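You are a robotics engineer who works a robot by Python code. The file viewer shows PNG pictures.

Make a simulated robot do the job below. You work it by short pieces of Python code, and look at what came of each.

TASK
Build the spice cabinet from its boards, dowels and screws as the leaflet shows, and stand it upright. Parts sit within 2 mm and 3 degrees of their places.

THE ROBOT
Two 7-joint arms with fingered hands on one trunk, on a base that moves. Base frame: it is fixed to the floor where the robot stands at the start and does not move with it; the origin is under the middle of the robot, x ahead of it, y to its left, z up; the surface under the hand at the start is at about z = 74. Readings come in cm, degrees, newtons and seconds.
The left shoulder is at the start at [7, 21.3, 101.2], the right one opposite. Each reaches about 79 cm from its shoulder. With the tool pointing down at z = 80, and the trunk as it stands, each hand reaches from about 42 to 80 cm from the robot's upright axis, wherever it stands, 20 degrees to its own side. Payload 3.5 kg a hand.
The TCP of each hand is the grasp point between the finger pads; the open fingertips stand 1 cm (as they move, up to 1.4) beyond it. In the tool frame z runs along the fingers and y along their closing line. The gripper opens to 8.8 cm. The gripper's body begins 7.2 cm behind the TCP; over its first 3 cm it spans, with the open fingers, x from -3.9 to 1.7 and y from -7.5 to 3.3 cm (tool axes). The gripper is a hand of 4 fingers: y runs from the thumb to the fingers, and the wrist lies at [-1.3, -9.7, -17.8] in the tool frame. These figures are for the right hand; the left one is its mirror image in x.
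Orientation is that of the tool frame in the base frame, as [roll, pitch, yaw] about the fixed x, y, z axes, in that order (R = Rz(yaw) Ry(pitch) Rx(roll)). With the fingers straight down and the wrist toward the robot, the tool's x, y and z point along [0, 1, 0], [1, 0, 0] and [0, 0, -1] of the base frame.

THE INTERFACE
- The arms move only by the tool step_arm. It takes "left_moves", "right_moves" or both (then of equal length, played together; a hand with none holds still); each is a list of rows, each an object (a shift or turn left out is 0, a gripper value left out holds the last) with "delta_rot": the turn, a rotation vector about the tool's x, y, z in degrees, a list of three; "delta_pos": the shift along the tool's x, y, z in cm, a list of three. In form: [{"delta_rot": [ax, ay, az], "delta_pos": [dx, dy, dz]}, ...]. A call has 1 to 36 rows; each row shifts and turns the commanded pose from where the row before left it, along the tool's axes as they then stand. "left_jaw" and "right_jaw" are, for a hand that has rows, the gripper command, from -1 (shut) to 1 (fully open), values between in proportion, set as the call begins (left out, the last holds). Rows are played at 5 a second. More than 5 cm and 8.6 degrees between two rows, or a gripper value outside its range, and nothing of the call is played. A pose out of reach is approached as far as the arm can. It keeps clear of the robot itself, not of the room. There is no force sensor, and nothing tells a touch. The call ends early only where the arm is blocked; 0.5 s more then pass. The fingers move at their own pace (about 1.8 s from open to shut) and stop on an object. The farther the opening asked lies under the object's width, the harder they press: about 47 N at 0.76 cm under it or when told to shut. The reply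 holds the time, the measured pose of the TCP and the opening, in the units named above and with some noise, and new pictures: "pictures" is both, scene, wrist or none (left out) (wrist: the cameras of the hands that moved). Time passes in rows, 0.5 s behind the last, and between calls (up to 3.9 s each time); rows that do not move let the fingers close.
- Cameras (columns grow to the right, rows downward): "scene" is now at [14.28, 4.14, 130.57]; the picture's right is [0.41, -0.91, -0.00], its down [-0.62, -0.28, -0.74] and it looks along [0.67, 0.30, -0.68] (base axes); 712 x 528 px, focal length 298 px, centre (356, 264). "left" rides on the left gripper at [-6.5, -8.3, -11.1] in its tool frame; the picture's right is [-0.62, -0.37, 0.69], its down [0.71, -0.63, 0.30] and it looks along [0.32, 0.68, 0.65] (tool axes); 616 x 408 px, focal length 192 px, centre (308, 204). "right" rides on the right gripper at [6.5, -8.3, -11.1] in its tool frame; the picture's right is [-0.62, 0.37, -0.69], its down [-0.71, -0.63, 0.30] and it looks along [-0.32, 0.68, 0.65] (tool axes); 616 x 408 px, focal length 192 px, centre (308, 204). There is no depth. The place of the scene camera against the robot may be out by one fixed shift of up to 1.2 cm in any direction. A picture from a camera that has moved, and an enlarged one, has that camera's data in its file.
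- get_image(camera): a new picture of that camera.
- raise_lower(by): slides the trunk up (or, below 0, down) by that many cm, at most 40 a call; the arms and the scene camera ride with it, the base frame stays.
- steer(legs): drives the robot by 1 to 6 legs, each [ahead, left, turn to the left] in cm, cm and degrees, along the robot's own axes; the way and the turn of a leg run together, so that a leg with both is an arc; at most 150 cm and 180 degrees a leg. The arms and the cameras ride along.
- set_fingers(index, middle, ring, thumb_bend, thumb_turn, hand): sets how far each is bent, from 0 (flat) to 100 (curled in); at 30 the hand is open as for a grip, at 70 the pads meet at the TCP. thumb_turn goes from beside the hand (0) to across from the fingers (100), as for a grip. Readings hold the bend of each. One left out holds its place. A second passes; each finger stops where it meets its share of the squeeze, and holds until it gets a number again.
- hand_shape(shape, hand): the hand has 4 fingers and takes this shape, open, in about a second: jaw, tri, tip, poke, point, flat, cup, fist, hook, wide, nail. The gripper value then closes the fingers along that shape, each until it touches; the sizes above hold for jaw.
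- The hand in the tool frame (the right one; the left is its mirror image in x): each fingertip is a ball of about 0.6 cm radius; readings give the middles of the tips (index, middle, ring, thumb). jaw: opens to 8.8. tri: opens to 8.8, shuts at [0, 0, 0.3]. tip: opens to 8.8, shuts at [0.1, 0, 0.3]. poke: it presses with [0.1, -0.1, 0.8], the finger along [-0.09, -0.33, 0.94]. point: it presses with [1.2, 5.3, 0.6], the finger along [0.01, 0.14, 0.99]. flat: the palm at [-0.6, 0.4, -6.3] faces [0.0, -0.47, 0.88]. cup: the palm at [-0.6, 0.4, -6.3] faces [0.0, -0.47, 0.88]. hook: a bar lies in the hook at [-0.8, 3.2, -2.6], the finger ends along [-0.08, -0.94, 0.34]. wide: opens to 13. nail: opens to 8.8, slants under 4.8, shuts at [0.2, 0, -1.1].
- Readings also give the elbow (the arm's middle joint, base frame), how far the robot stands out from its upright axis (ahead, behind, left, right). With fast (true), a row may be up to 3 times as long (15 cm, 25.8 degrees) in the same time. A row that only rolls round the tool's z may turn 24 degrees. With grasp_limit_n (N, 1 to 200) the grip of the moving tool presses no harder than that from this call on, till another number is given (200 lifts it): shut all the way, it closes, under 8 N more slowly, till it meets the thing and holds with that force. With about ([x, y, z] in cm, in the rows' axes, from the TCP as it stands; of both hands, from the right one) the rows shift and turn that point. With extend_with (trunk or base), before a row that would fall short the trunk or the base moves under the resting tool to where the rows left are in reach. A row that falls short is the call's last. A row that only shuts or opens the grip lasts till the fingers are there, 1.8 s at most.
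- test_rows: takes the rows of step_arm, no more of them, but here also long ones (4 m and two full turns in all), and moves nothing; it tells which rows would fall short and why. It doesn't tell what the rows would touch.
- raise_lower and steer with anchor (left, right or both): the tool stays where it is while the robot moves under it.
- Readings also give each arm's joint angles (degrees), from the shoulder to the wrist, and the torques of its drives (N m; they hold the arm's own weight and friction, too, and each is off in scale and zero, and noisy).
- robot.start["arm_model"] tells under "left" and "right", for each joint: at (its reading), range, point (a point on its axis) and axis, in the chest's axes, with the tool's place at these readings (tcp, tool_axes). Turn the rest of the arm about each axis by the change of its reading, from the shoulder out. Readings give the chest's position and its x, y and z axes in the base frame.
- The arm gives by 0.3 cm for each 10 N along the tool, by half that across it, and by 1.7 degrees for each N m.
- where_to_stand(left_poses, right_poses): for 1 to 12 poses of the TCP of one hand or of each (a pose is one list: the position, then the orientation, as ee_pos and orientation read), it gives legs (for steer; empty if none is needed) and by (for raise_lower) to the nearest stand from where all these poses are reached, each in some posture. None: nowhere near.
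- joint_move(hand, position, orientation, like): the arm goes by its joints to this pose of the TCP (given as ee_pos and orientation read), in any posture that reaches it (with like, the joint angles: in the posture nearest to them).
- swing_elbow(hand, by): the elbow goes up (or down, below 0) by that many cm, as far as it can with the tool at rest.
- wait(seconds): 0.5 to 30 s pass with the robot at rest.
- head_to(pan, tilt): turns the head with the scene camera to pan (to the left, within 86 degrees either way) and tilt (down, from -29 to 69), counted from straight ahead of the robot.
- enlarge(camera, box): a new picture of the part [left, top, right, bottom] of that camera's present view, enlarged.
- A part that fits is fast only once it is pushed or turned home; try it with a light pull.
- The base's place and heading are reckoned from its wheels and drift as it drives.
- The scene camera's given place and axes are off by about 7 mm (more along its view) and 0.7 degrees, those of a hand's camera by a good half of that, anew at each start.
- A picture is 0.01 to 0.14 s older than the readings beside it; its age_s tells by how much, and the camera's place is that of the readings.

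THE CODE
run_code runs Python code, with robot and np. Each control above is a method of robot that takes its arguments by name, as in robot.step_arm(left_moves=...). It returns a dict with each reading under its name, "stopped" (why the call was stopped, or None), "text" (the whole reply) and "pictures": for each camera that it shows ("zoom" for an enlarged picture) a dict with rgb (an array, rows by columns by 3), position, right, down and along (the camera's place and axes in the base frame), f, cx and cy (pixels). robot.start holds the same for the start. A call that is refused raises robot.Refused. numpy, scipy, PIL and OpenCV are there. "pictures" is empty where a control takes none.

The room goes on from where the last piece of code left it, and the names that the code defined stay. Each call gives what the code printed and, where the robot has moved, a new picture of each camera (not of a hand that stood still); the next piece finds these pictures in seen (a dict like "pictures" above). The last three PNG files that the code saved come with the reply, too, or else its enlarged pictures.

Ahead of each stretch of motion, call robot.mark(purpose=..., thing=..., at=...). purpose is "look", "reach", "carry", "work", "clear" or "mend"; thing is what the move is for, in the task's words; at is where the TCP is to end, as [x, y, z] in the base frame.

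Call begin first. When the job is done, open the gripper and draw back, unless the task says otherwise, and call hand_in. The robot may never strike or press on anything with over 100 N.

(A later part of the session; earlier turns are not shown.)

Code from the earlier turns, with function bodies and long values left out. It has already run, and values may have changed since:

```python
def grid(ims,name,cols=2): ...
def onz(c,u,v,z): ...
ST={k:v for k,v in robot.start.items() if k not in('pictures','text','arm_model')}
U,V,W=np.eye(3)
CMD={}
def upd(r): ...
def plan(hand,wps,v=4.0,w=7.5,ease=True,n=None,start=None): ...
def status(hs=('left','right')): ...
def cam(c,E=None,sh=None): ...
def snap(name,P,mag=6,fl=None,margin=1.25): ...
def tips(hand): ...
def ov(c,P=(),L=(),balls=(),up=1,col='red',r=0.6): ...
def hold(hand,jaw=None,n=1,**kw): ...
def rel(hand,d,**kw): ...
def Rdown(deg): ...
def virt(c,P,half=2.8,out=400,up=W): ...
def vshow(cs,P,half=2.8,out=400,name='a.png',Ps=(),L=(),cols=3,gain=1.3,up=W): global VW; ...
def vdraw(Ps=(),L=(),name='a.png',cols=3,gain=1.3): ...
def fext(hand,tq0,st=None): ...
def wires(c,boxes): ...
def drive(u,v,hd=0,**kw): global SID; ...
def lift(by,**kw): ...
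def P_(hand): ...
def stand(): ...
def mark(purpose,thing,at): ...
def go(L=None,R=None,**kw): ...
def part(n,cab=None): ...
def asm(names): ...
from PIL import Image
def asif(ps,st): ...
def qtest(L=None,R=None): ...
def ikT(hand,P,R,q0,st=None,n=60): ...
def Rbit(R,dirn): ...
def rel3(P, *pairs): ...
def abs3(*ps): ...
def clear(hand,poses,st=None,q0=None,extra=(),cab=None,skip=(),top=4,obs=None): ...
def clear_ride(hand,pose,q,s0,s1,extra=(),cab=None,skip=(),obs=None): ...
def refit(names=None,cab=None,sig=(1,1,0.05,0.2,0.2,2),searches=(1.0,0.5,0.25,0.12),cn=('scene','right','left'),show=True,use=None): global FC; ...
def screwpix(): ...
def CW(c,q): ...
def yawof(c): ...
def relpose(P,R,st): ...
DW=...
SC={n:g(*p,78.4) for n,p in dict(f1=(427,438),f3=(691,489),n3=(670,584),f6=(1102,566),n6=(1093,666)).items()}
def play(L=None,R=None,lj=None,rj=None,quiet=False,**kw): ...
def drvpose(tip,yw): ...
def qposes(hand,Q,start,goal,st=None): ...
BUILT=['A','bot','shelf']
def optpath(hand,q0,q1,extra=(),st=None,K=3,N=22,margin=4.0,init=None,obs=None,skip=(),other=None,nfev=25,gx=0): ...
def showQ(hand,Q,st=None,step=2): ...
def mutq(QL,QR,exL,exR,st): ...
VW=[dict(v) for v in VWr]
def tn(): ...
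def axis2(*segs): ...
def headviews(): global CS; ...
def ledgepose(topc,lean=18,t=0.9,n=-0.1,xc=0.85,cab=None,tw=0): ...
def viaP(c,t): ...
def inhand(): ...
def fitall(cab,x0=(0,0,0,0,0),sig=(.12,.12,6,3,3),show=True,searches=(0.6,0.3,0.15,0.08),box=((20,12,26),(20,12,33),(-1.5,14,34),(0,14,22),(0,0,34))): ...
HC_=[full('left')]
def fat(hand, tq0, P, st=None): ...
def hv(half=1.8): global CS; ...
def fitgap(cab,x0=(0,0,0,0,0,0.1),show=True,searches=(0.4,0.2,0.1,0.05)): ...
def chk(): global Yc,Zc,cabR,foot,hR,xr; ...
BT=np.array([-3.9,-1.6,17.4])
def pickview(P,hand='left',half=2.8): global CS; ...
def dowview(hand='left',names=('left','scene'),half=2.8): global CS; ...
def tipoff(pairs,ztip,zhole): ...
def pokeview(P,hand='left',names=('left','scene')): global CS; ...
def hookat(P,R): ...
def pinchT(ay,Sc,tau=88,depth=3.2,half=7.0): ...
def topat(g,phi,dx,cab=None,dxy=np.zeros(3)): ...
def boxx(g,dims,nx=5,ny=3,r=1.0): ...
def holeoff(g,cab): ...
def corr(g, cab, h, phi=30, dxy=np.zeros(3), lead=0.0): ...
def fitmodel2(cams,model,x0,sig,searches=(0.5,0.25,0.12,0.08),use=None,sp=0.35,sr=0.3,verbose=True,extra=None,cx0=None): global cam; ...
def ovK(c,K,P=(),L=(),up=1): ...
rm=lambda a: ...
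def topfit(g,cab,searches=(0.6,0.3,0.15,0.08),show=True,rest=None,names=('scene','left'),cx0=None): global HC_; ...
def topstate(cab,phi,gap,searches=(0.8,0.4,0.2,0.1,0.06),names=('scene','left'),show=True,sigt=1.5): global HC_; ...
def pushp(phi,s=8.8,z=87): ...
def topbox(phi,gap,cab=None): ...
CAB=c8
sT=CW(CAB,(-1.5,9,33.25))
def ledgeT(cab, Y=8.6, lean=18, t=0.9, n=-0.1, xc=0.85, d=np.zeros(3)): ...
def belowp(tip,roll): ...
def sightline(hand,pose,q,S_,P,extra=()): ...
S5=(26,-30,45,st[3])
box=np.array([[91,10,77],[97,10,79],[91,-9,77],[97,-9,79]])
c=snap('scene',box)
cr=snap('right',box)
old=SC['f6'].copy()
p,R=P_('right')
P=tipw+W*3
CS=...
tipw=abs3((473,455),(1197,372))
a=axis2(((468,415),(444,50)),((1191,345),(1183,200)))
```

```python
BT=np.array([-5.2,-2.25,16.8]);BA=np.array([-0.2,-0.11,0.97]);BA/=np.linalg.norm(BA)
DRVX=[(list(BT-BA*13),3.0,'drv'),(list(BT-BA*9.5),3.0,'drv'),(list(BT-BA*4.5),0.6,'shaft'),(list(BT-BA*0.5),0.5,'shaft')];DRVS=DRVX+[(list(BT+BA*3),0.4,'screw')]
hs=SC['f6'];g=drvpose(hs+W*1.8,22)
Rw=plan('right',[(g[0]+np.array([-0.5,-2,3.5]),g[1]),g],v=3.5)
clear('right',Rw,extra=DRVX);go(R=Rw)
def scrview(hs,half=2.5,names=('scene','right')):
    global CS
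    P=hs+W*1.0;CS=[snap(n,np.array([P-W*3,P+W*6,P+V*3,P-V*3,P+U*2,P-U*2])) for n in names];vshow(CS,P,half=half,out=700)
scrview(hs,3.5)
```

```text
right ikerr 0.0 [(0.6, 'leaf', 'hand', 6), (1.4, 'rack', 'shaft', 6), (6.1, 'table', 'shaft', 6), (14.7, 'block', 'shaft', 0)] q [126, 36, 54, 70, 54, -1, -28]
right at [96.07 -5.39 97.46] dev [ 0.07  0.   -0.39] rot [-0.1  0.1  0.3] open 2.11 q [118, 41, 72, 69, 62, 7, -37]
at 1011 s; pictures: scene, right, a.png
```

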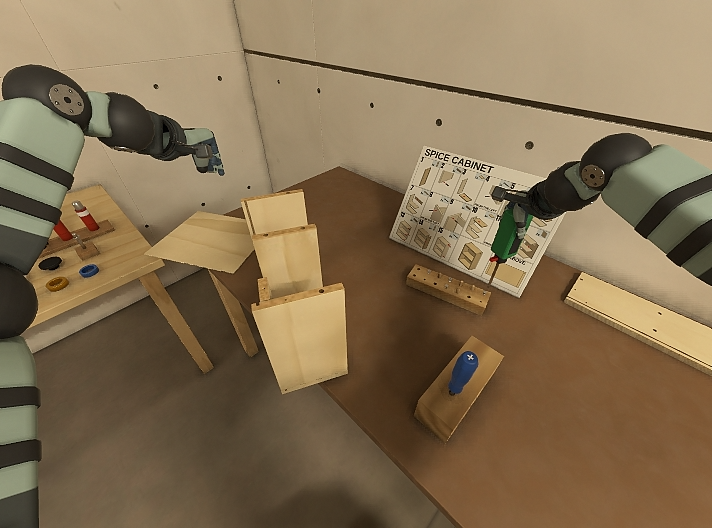

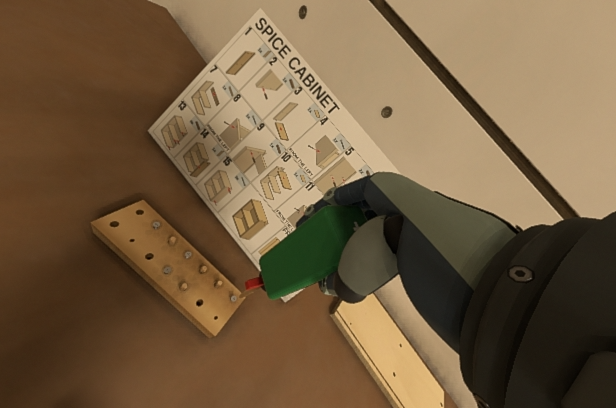

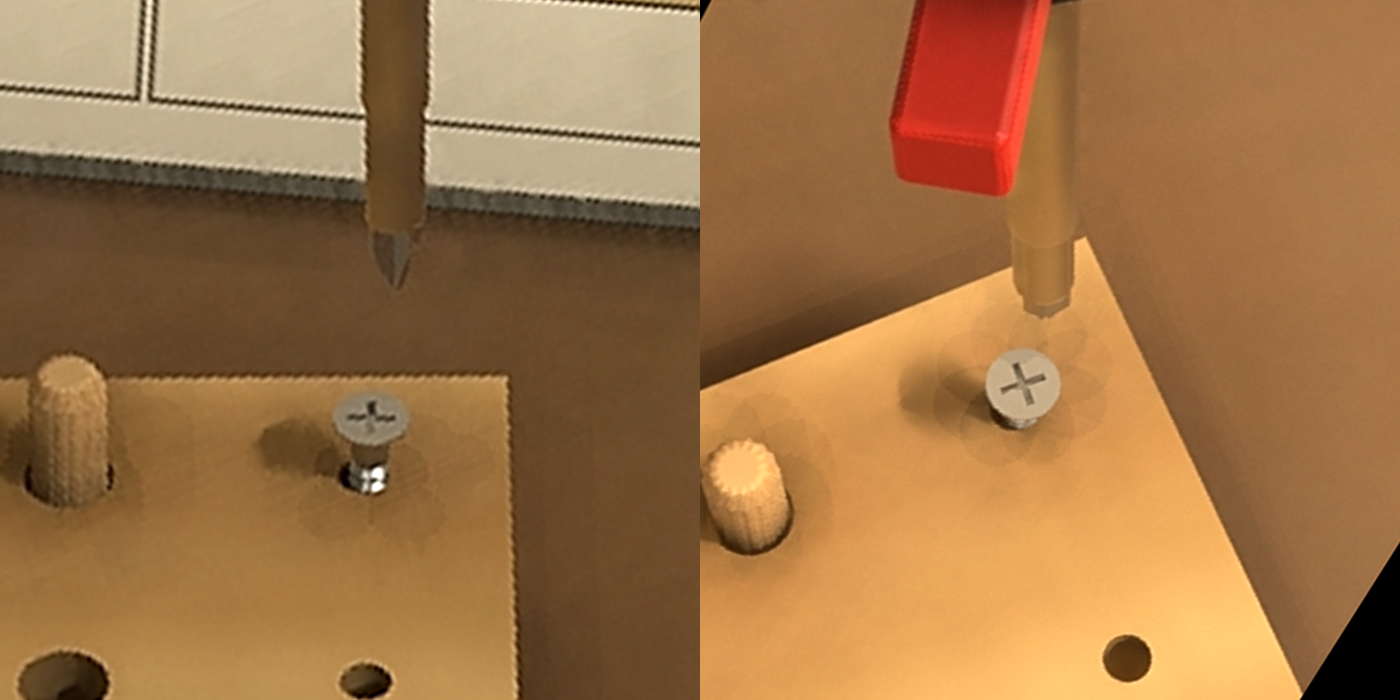

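```python
d=rel3(hs+W*0.8,((396,290),(371,417)),((1043,308),(1023,384)));a=axis2(((395,225),(394,10)),((1043,270),(1041,100)))
p,R=CMD['right'];go(R=plan('right',[p+d*[1,1,0.3],p+d+W*0.3],n=3));scrview(hs,1.8)
```

```text
rel [-0.16  0.23 -1.62] res [-0.01  0.    0.01 -0.  ]
axis [-0.01  0.01  1.  ]
right at [96.07 -5.24 96.23] dev [ 0.23 -0.08 -0.29] rot [-0.1  0.1  0.3] open 2.11 q [117, 41, 71, 70, 61, 8, -36]
at 1012 s; pictures: scene, right, a.png
```

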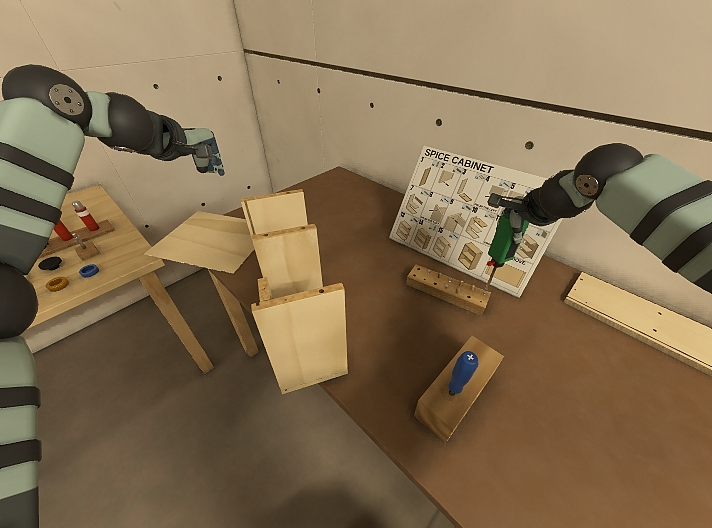

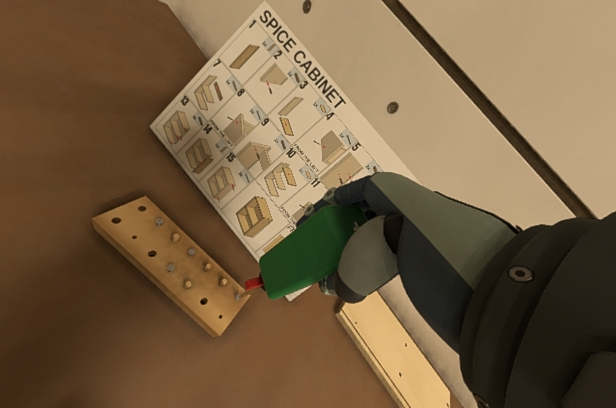

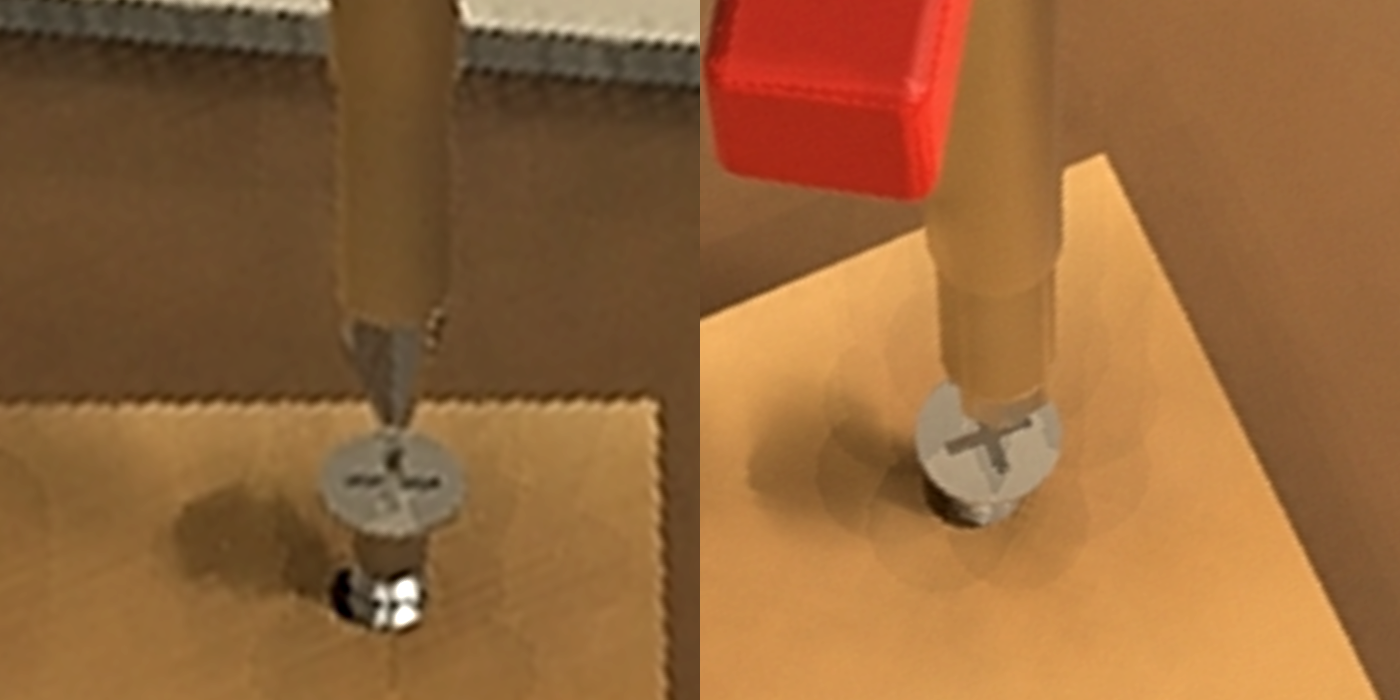

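```python
d=rel3(hs,((394,428),(393,483)),((1000,410),(989,436)))
tq=np.array(ST['right_joint torques']);z0=P_('right')[0][2]
p,R=CMD['right'];play(R=plan('right',[p+d*[1,1,0.6],p+d-W*0.5],n=3,ease=False),quiet=True);print(fext('right',tq),P_('right')[0][2]-z0)
for i in range(3):
    rel('right',-W*0.3,n=1,quiet=True);F=fext('right',tq);print(F,P_('right')[0][2]-z0)
    if F[2]>8: break
hold('right',n=3,quiet=True);print(fext('right',tq),P_('right')[0][2]-z0)
scrview(hs,1.8)
```

```text
rel [ 0.05  0.03 -0.45] res [-0.02  0.01  0.01 -0.01]
[0.42 0.19 6.78] -0.6399999999999864
[0.09 0.5  6.78] -0.7599999999999909
[ 0.09  0.19 12.55] -0.789999999999992
[ 0.06  0.42 12.31] -0.799999999999983
at 1015 s; pictures: scene, right, a.png
```

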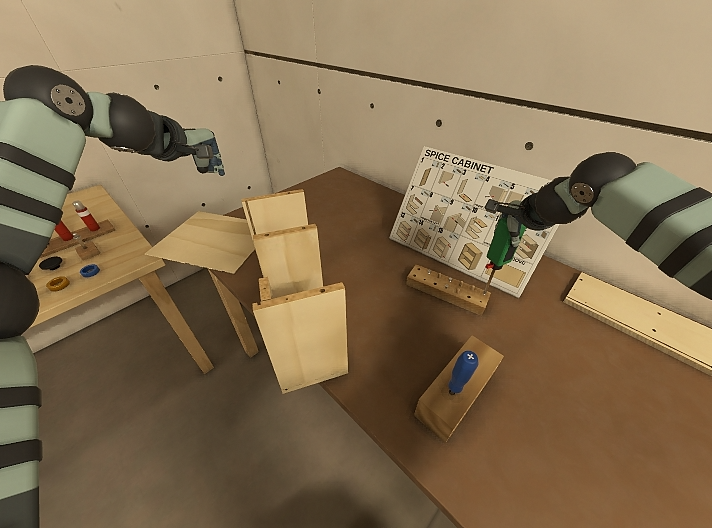

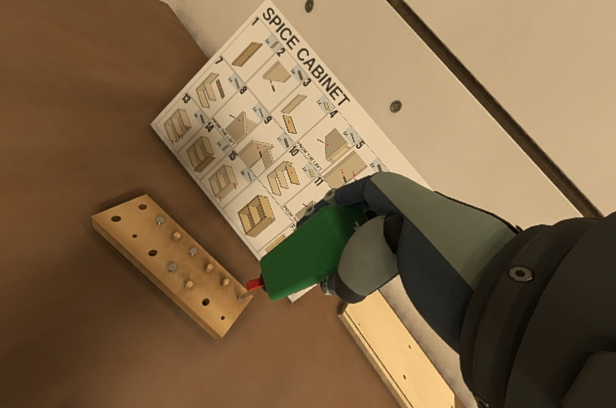

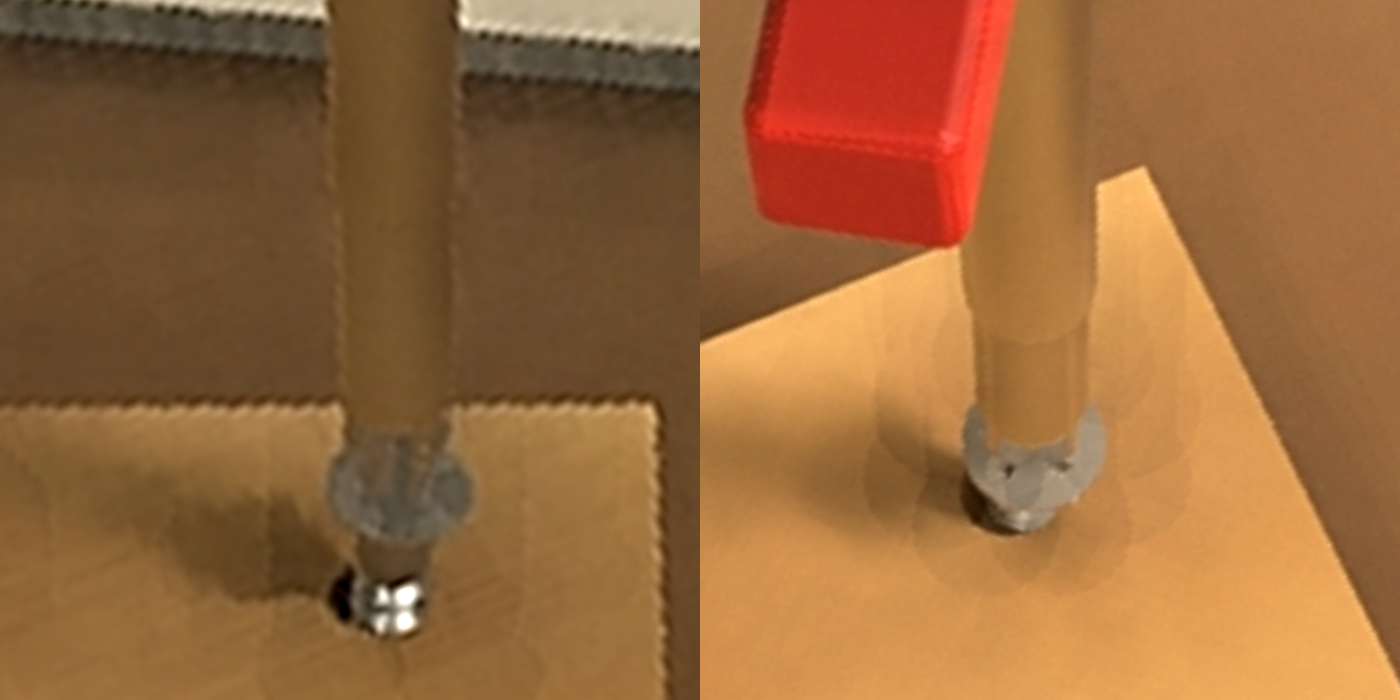

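```python
p,R=CMD['right']
mark('carry','screw for the top board',belowp(sT-W*1.5,45)[0])
play(R=[(p+W*z,R) for z in (0.4,0.8,1.2,1.7,2.2)],quiet=True);scrview(hs,2.2)
```

```text
at 1017 s; pictures: scene, right, a.png
```

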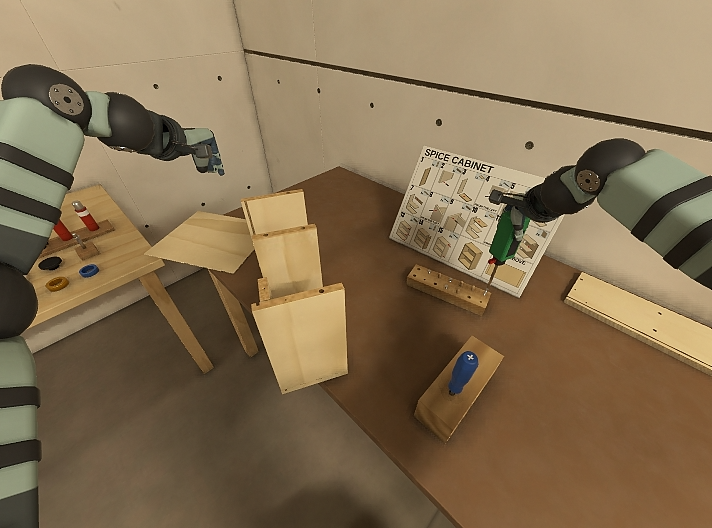

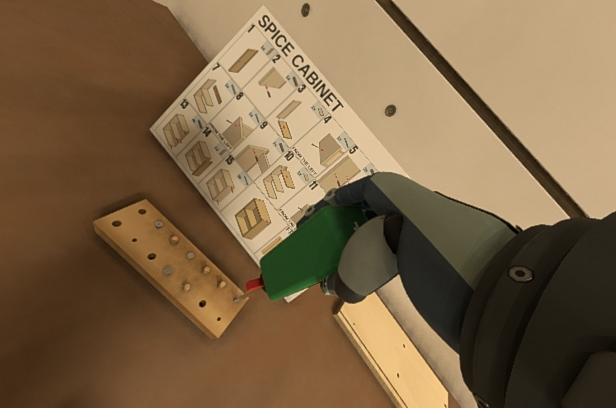

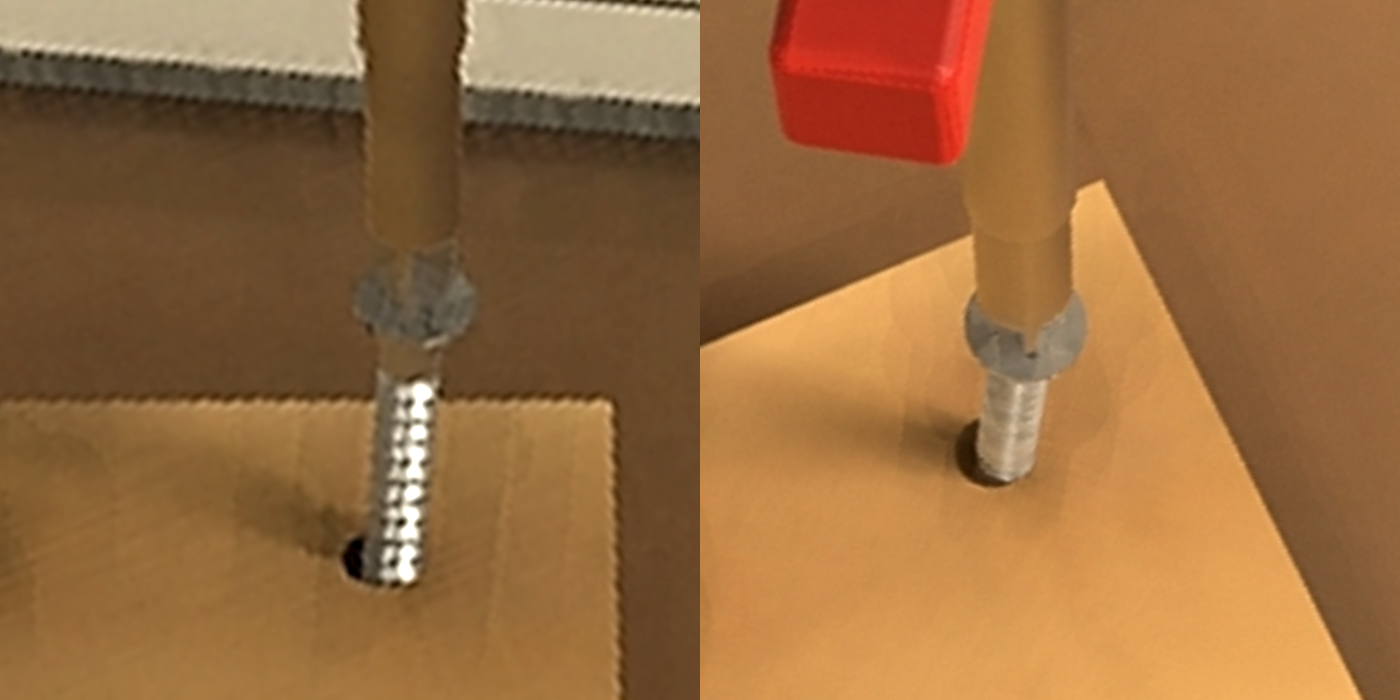

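```python
st=stand();S4m=(3,-43,45,st[3])
p,R=CMD['right'];gr=relpose((56,-38,106),Rbit(Rdown(-15),-W),st);print(gr[0])
Rw=[(p+np.array([-0.05,0.12,0.6]),R),(p+np.array([-0.05,0.12,1.4]),R)];Rw+=plan('right',[(p+np.array([-0.3,-0.3,4.5]),R),gr],start=Rw[-1],v=3)
q=clear('right',Rw,extra=DRVS)
clear_ride('right',gr,q,st,S4m,extra=DRVS);clear_ride('left',CMD['left'],np.array(ST['left_joint angles']),st,S4m)
print(qtest(R=Rw))
```

```text
[ 92.91 -18.01 106.  ]
right ikerr 0.0 [(-0.4, 'rack', 'screw', 0), (0.7, 'leaf', 'hand', 0), (2.7, 'table', 'screw', 0), (14.4, 'block', 'screw', 9)] q [147, 57, 55, 86, 67, -7, -43]
right ride [(5.9, 'leaf', 'drv', 0), (8.3, 'block', 'screw', 6), (10.9, 'table', 'screw', 13), (11.3, 'rack', 'screw', 0)]
left ride [(7.0, 'bot', 'tcp', 0), (11.4, 'shelf', 'tcp', 4), (16.0, 'rail', 'cam', 4), (17.0, 'top', 'cam', 6)]
(True, 'every row is in reach ')
at 1017 s; pictures: scene
```

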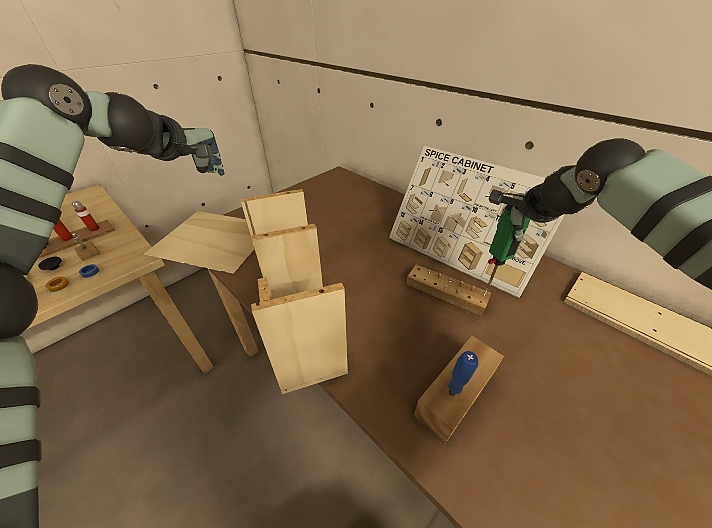

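```python
play(R=Rw);del SC['f6'];del SC['n6']
drive(*S4m[:3])
c1=refit(cab=CAB,cn=('scene',),sig=(2,2,.3,.3,.3,2),searches=(1.5,0.8,0.4,0.2,0.1),show=False);print(c1[0]-CAB[0]);CAB=c1
Image.fromarray(screwpix()).save('a.png')
```

```text
right at [ 93.17 -18.03 105.61] dev [ 0.26 -0.02 -0.39] rot [ 0.2  0.5 -0.1] open 2.08 q [142, 59, 64, 85, 72, -4, -46]
stand [  2.85 -42.84  44.91 104.39] None
fit [73.19 34.03 75.66  0.12 -0.19 -0.32] n 635 inl 476 edges 37 sd [0.02 0.03 0.02 0.03 0.03 0.03] shift 
yaw -26.35
[ 0.8  -0.35  0.19]
at 1022 s; pictures: scene, right, left, a.png
```

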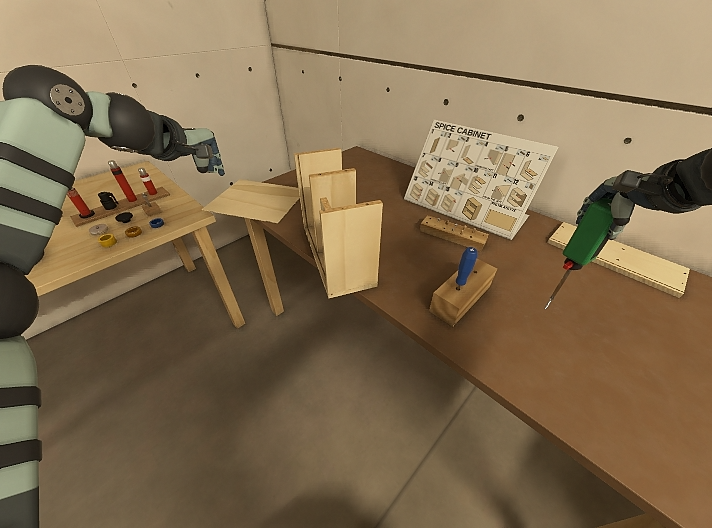

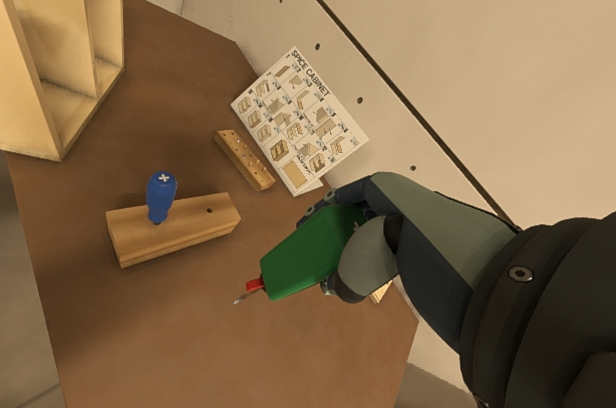

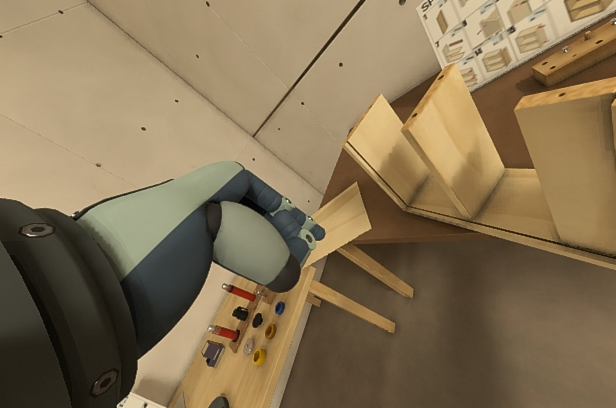

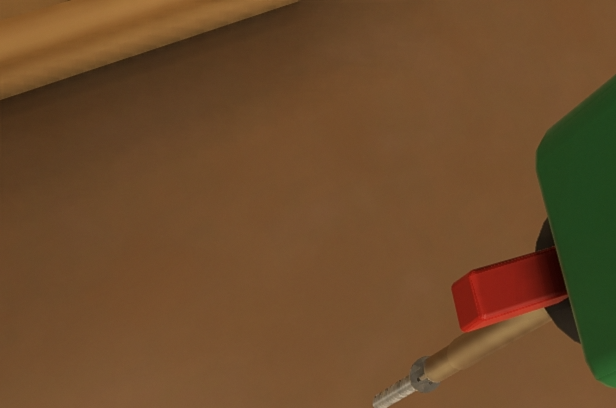

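```python
st=stand();Yc=CAB[1][:,1];Zc=CAB[1][:,2];sT=CW(CAB,(-1.5,9,33.25));S4=(14.5,-32.3,45,64.4);print(sT)
lg=ledgeT(CAB);preL=(lg[0]+Zc*7+W*3,lg[1]);preR=belowp(sT-W*6.5-U*1.5,45)
qL1,e1=ikT('left',*preL,[135,11,68,85,-10,81,-90],S4);qR1,e2=ikT('right',*preR,[38,7,106,70,-58,-28,58],S4);print(qL1.round(),qR1.round(),e1,e2)
gL,gR_=asif([preL,preR],S4);print(gL[0],gR_[0])
qR0=np.array(ST['right_joint angles'],float);qL0=np.array(ST['left_joint angles'],float)
QR=optpath('right',qR0,qR1,extra=DRVS,margin=7,gx=3,init=[[122,55,60,80,56,-40,-5],[93,50,75,80,25,-52,35],[55,35,98,80,-25,-45,57]])
showQ('right',QR,step=3)
QL=optpath('left',qL0,qL1,margin=6);showQ('left',QL,step=3)
mutq(QL,QR,(),DRVS,st)
```

```text
[50.36  8.23 74.18]
[139.  13.  81.  87.   1.  87. -94.] [ 34.   3. 107.  61. -59. -35.  66.] 4.2940659239419255e-06 8.928303923119483e-08
[ 39.19  -4.44 143.5 ] [38.94 -1.9  90.03]
cost 30.7 [[139, 35, 44, 84, 67, -39, 2], [106, 49, 76, 93, 44, -44, 52], [64, 42, 89, 96, -15, -24, 66]]
[ 69. -31. 106.] x [-0.5   0.84  0.21] z [-0.01  0.24 -0.97] el [ 48. -62. 117.] [142, 59, 64, 84, 72, -4, -46]
[ 62. -26. 100.] x [-0.25  0.94  0.23] z [-0.37  0.12 -0.92] el [ 47. -54. 122.] [143, 41, 47, 83, 70, -27, -19]
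[ 54. -22.  96.] x [0.14 0.97 0.2 ] z [-0.66  0.24 -0.71] el [ 47. -50. 121.] [136, 35, 47, 85, 66, -42, 10]
[ 47. -16.  94.] x [0.47 0.87 0.15] z [-0.82  0.49 -0.28] el [ 51. -51. 114.] [118, 44, 66, 89, 55, -46, 40]
[ 43. -11.  93.] x [0.67 0.73 0.14] z [-0.74  0.65  0.16] el [ 53. -53. 105.] [93, 51, 82, 96, 29, -38, 59]
[40. -6. 92.] x [0.84 0.53 0.11] z [-0.48  0.65  0.59] el [ 51. -52.  96.] [69, 46, 88, 98, -6, -26, 65]
[40. -2. 92.] x [ 0.95  0.32 -0.04] z [-0.11  0.43  0.9 ] el [ 46. -46.  87.] [50, 28, 96, 85, -36, -25, 66]
[39. -2. 90.] x [ 0.98  0.07 -0.2 ] z [0.19 0.13 0.97] el [ 34. -40.  80.] [34, 3, 107, 61, -59, -35, 66]
cost 7.5 [[111, 35, 114, 72, 60, 34, -74], [115, 32, 109, 86, 47, 56, -72], [124, 24, 98, 91, 26, 75, -81]]
[ 34.  26. 109.] x [-0.64  0.76 -0.09] z [ 0.31  0.16 -0.94] el [  0.   4. 114.] [109, 33, 112, 47, 67, 15, -85]
[ 36.  23. 115.] x [-0.67  0.74 -0.02] z [ 0.39  0.33 -0.86] el [ -1.   4. 114.] [110, 35, 113, 62, 63, 26, -78]
[ 38.  20. 120.] x [-0.7   0.72  0.02] z [ 0.47  0.49 -0.73] el [ -1.   4. 115.] [111, 35, 113, 75, 58, 37, -73]
[ 39.  16. 125.] x [-0.74  0.67  0.06] z [ 0.53  0.63 -0.57] el [ -0.   4. 116.] [113, 33, 111, 83, 51, 50, -72]
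[ 40.  12. 130.] x [-0.78  0.62  0.07] z [ 0.55  0.74 -0.38] el [  1.   3. 117.] [117, 30, 106, 89, 42, 62, -74]
[ 40.   7. 135.] x [-0.83  0.56  0.06] z [ 0.54  0.82 -0.19] el [  2.   1. 120.] [122, 26, 100, 91, 30, 73, -80]
[ 40.   1. 139.] x [-0.86  0.5   0.04] z [ 0.5   0.86 -0.  ] el [  3.  -2. 123.] [130, 20, 91, 90, 16, 81, -86]
[ 39.  -4. 143.] x [-0.9   0.45  0.  ] z [0.44 0.88 0.18] el [  4.  -6. 126.] [139, 13, 81, 87, 1, 87, -94]
mutual (17.2, 'fore', 'screw', 16)
at 1022 s; pictures: none, as the robot has not moved
```

```python
wl=qposes('left',QL,CMD['left'],gL);wr=qposes('right',QR,CMD['right'],gR_)
n=len(plan('right',wr,w=6.5));Lw=plan('left',wl,n=n);Rw=plan('right',wr,n=n)
clear('left',Lw);clear('right',Rw,extra=DRVS)
ok,msg=qtest(Lw,Rw);print(n,msg)
if ok:
    upd(robot.hand_shape(shape='hook',hand='left'))
    play(L=Lw,R=Rw)
    qr=np.array(ST['right_joint angles'],float);ql=np.array(ST['left_joint angles'],float);s0=stand()
    for dz in (0,-10,-20,-30,-40):
        s_=s0[:3]+(s0[3]+dz,);clear('right',[(gR_[0]+W*dz,gR_[1])],st=s_,q0=qr,extra=DRVS,top=2);clear('left',[(gL[0]+W*dz,gL[1])],st=s_,q0=ql,top=2)
    Image.fromarray(screwpix()).save('a.png')
```

```text
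left ikerr 0.0 [(19.9, 'rail', 'tcp', 2), (20.0, 'top', 'tcp', 2), (21.4, 'shelf', 'tcp', 1), (29.3, 'bot', 'tcp', 0)] q [140, 11, 85, 85, 31, 87, -68]
right ikerr 0.0 [(6.7, 'blue', 'hand', 9), (6.8, 'table', 'wrist', 27), (8.6, 'block', 'wrist', 23), (10.4, 'top', 'hand', 31)] q [35, 3, 105, 60, -61, -34, 67]
34 every row is in reach 
left at [ 39.9   -4.85 143.59] dev [ 0.7  -0.41  0.09] rot [0.2 0.2 0.7] open 3.96 q [140, 10, 84, 84, 28, 87, -72]
right at [39.22 -2.18 90.07] dev [ 0.28 -0.28  0.04] rot [-0.1  0.4 -0.3] open 2.04 q [30, 3, 115, 66, -49, -38, 58]
right ikerr 0.0 [(8.0, 'table', 'cam', 0), (10.8, 'top', 'hand', 0)] q [32, 3, 112, 63, -54, -37, 62]
left ikerr 0.0 [(38.5, 'top', 'wrist', 0), (39.8, 'rail', 'wrist', 0)] q [140, 11, 84, 86, 27, 87, -72]
right ikerr 0.0 [(6.9, 'table', 'cam', 0), (10.8, 'A', 'hand', 0)] q [32, 3, 112, 63, -54, -37, 62]
left ikerr 0.0 [(31.5, 'top', 'cam', 0), (33.0, 'rail', 'cam', 0)] q [140, 11, 84, 86, 27, 87, -72]
right ikerr 0.0 [(11.7, 'A', 'drv', 0), (11.7, 'top', 'drv', 0)] q [32, 3, 112, 63, -54, -37, 62]
left ikerr 0.0 [(25.8, 'top', 'cam', 0), (27.0, 'rail', 'hand', 0)] q [140, 11, 84, 86, 27, 87, -72]
right ikerr 0.0 [(12.9, 'A', 'drv', 0), (12.9, 'table', 'drv', 0)] q [32, 3, 112, 63, -54, -37, 62]
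left ikerr 0.0 [(19.2, 'top', 'tcp', 0), (20.5, 'rail', 'tcp', 0)] q [140, 11, 84, 86, 27, 87, -72]
right ikerr 0.0 [(14.7, 'A', 'screw', 0), (15.1, 'top', 'screw', 0)] q [32, 3, 112, 63, -54, -37, 62]
left ikerr 0.0 [(14.8, 'top', 'tcp', 0), (16.5, 'rail', 'tcp', 0)] q [140, 11, 84, 86, 27, 87, -72]
at 1031 s; pictures: scene, right, left, a.png
```

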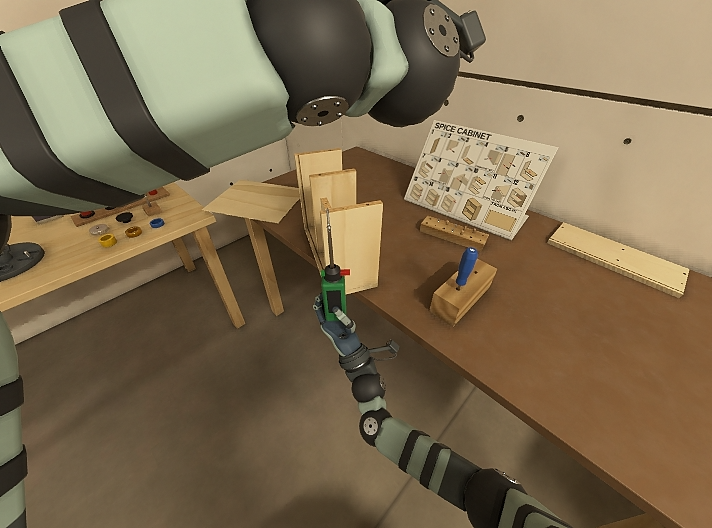

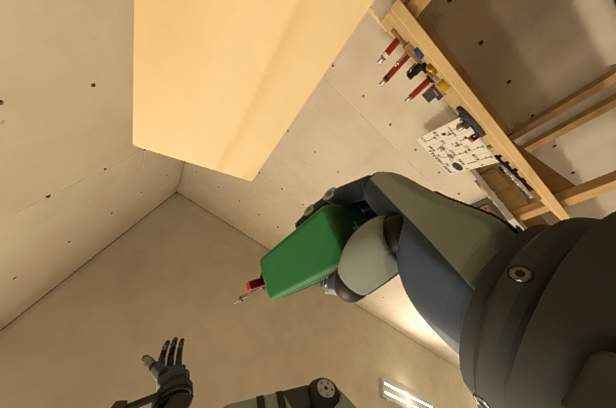

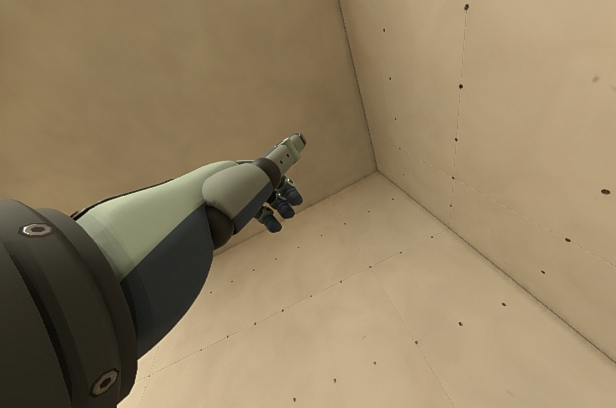

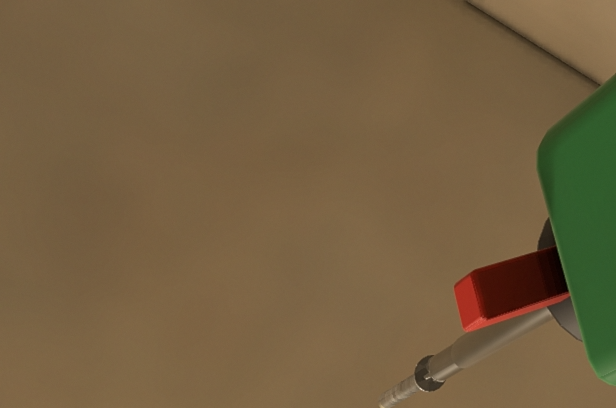

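```python
upd(robot.set_fingers(index=78,middle=78,ring=78,thumb_turn=0,hand='left'))
lift(-40);tn()
st=stand();print(tips('left'))
clear_ride('left',CMD['left'],np.array(ST['left_joint angles']),st,S4[:3]+(st[3],));clear_ride('right',CMD['right'],np.array(ST['right_joint angles']),st,S4[:3]+(st[3],),extra=DRVS)
upd(robot.head_to(pan=0,tilt=20))
c1=refit(cab=CAB,cn=('scene',),sig=(2,2,.3,.3,.3,2),searches=(1.0,0.4,0.2,0.1),show=True);print(c1[0]-CAB[0])
```

```text
stand [  2.85 -42.84  44.91  64.63] None
x,t,n [[-0.45, 1.56, 5.43], [0.83, 1.57, 5.09], [2.12, 1.41, 4.96], [-4.31, 4.49, 0.18]] [78.0, 78.0, 78.0, 73.0, 9.0]
[[ 40.04  -5.6  102.7 ]
 [ 38.75  -5.33 102.82]
 [ 37.51  -4.92 102.72]
 [ 41.75 -10.99 107.08]]
left ride [(2.0, 'top', 'hand', 13), (4.0, 'rail', 'hand', 13), (11.0, 'blue', 'cam', 13), (13.1, 'block', 'cam', 13)]
right ride [(2.9, 'A', 'screw', 13), (3.8, 'table', 'screw', 13), (4.4, 'top', 'screw', 13), (4.7, 'rail', 'screw', 13)]
fit [74.4  34.32 75.68 -0.06 -0.02 -1.16] n 138 inl 95 edges 11 sd [0.1  0.11 0.04 0.07 0.13 0.05] shift 
yaw -27.51
[1.21 0.29 0.02]
at 1039 s; pictures: scene, right, left, a.png
```

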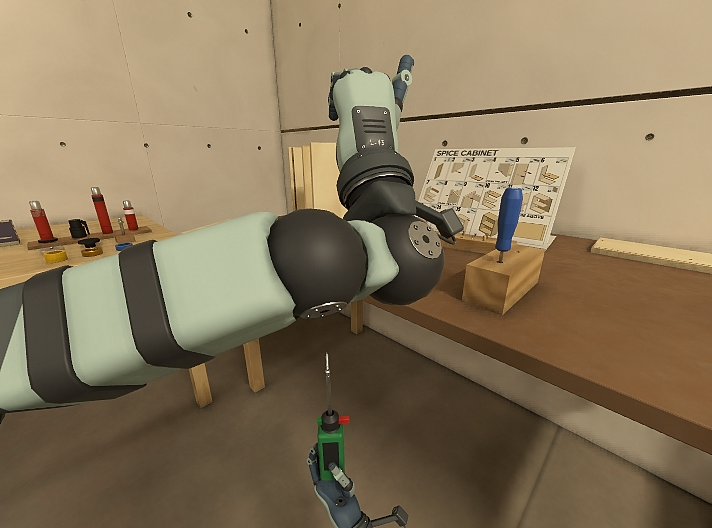

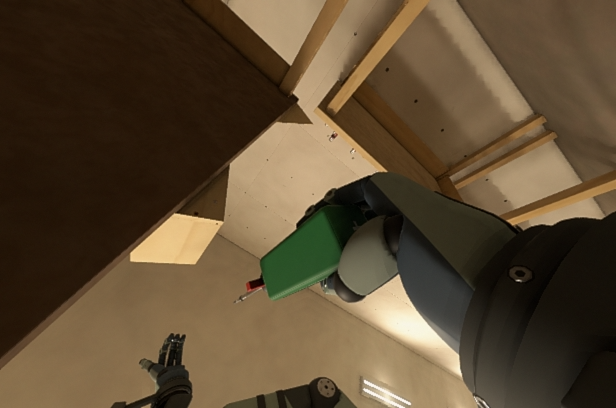

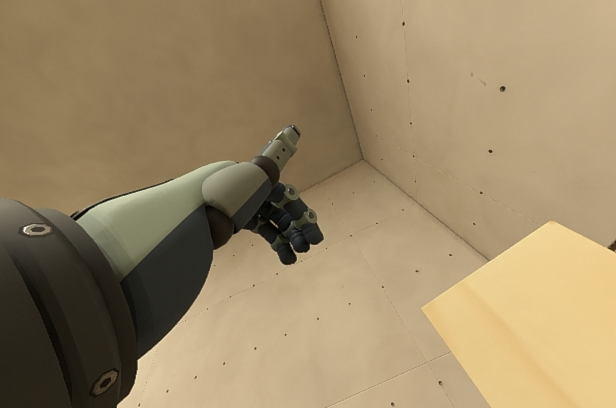

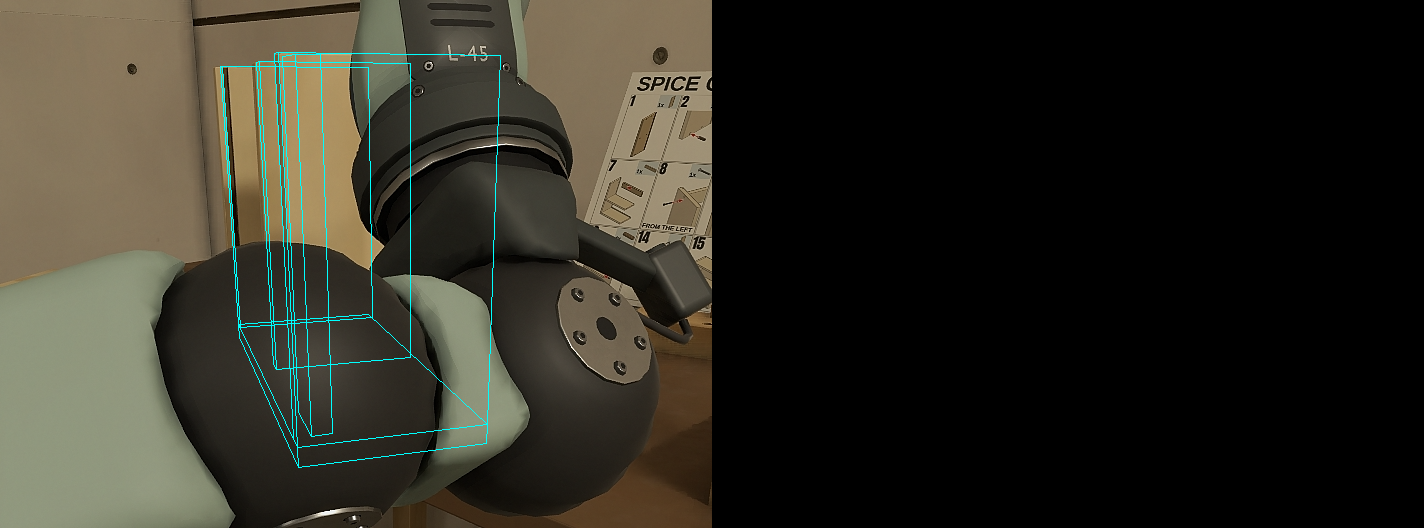

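```python
drive(*S4[:3]);status()
P=sT-W*1.5
CS=[snap(n,np.array([P-W*8,P+W*4,P+V*6,P-V*6,P+U*6,P-U*6])) for n in ('scene','right')];vshow(CS,P,half=7,out=700,Ps=[sT],L=wires(CS[0],[part('A',CAB)]))
```

```text
stand [ 14.3  -32.46  45.01  64.55] None
left at [ 51.58   5.64 103.38] dev [ 1.   -0.36 -0.32] rot [0.2 0.3 0.5] open 5.76 q [140, 10, 84, 84, 25, 87, -74]
right at [50.57  8.53 49.87] dev [ 0.25 -0.02 -0.36] rot [-0.2  0.3 -0.1] open 2.09 q [30, 3, 116, 66, -48, -39, 58]
at 1041 s; pictures: scene, right, left, a.png
```

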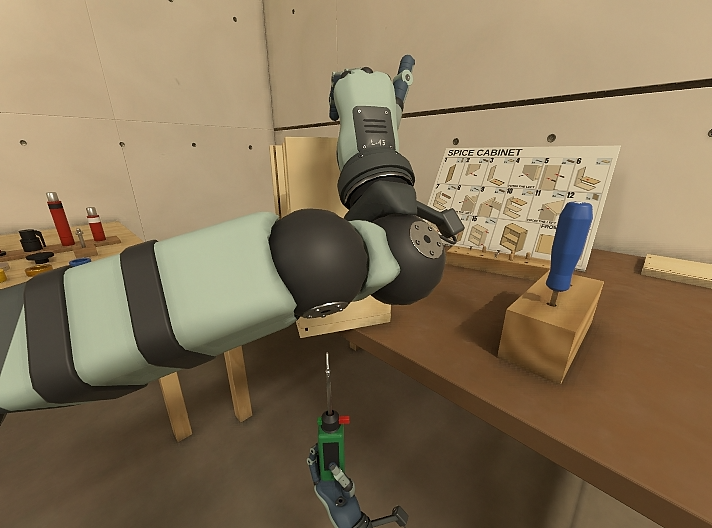

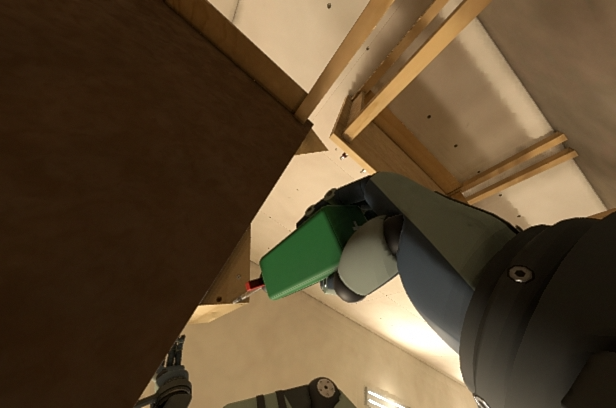

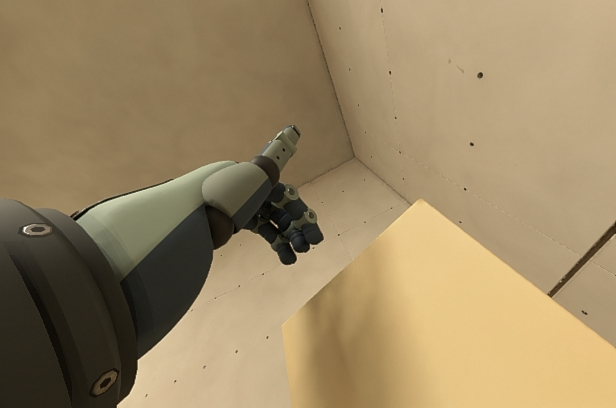

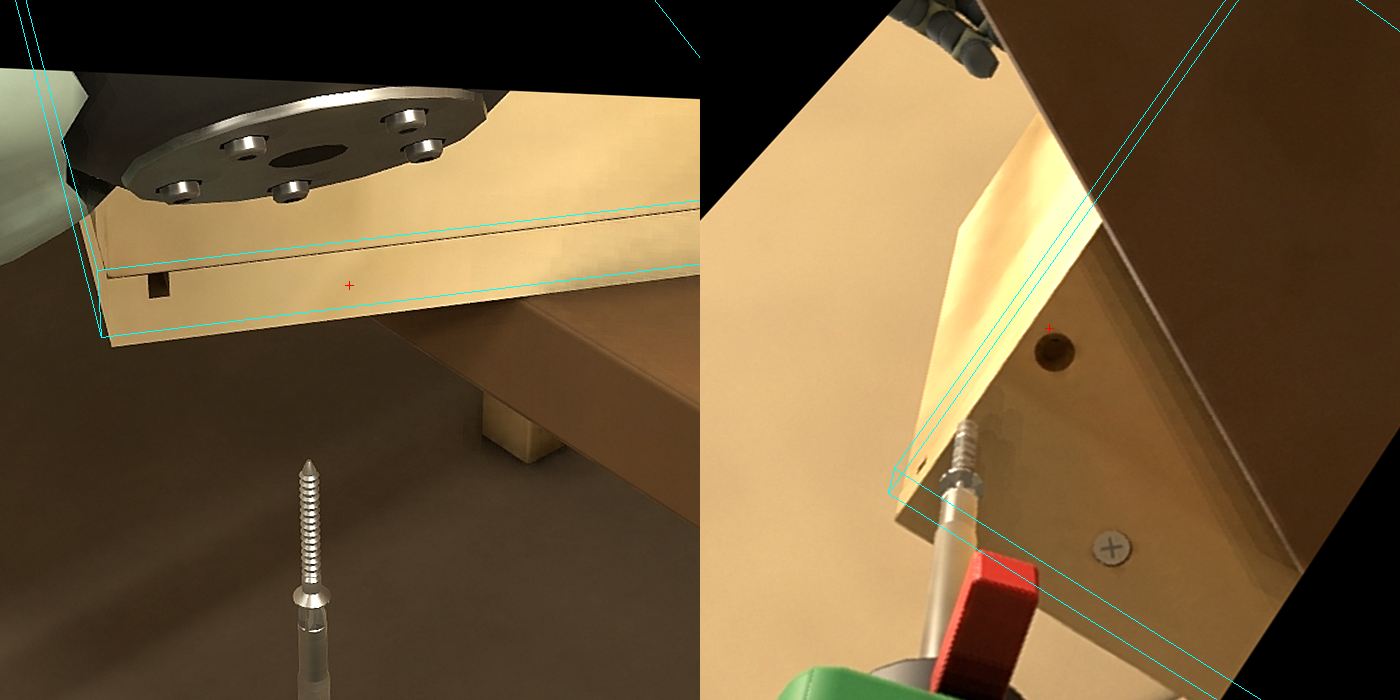

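```python
def fit3(cab,views,searches=(0.8,0.4,0.2,0.1,0.06),sig=(1.5,1.5,0.08,0.1,0.1,1.5),show=True,names=None,sp=0.35):
    global HC_
    m=asm(names or BUILT);m.R0=cab[1];HC_=[snap(n,CW(cab,q),margin=1.15) for n,q in views]
    x=fitmodel2(HC_,m,np.r_[cab[0],0,0,0],sig,searches,sp=sp);c=(x[:3],rm(x[3:6])@cab[1]);print('yaw %.2f'%yawof(c))
    if show: grid([ovK(c_,K,L=wires(c_,m(x))) for c_,K in zip(HC_,fitmodel2.K)],'a.png',2)
    return c
VIEWS=[('scene',[(-1.5,14,34),(-1.5,0,34),(3,14,34),(3,0,34)]),('scene',[(25,14,0),(25,14,34),(25,5,34),(18,14,34)]),('left',[(25,14,34),(25,0,34),(18,14,34),(15,0,34)]),('right',[(-1.5,14,34),(-1.5,5,34),(-1.5,14,20),(25,14,34)])]
c1=fit3((CAB[0]+[0.1,-0.2,0],CAB[1]),VIEWS);print(CW(c1,(-1.5,9,33.25)),CW(c1,(25,8.6,34)))
```

```text
fit2 [73.49 33.84 75.64  0.01 -0.04 -1.32] n 285 inl 262 edges 20 {'left': [-0.27, -0.09, 0.31, 0.05, -0.04, -0.05], 'right': [-0.03, -0.2, 0.27, -0.08, -0.22, -0.38], 'scene': [0.3, 0.29, -0.05, 0.36, 0.45, 0.53]}
yaw -27.67
[50.08  8.57 74.14] [ 50.12   7.69 100.63]
at 1041 s; pictures: a.png
```

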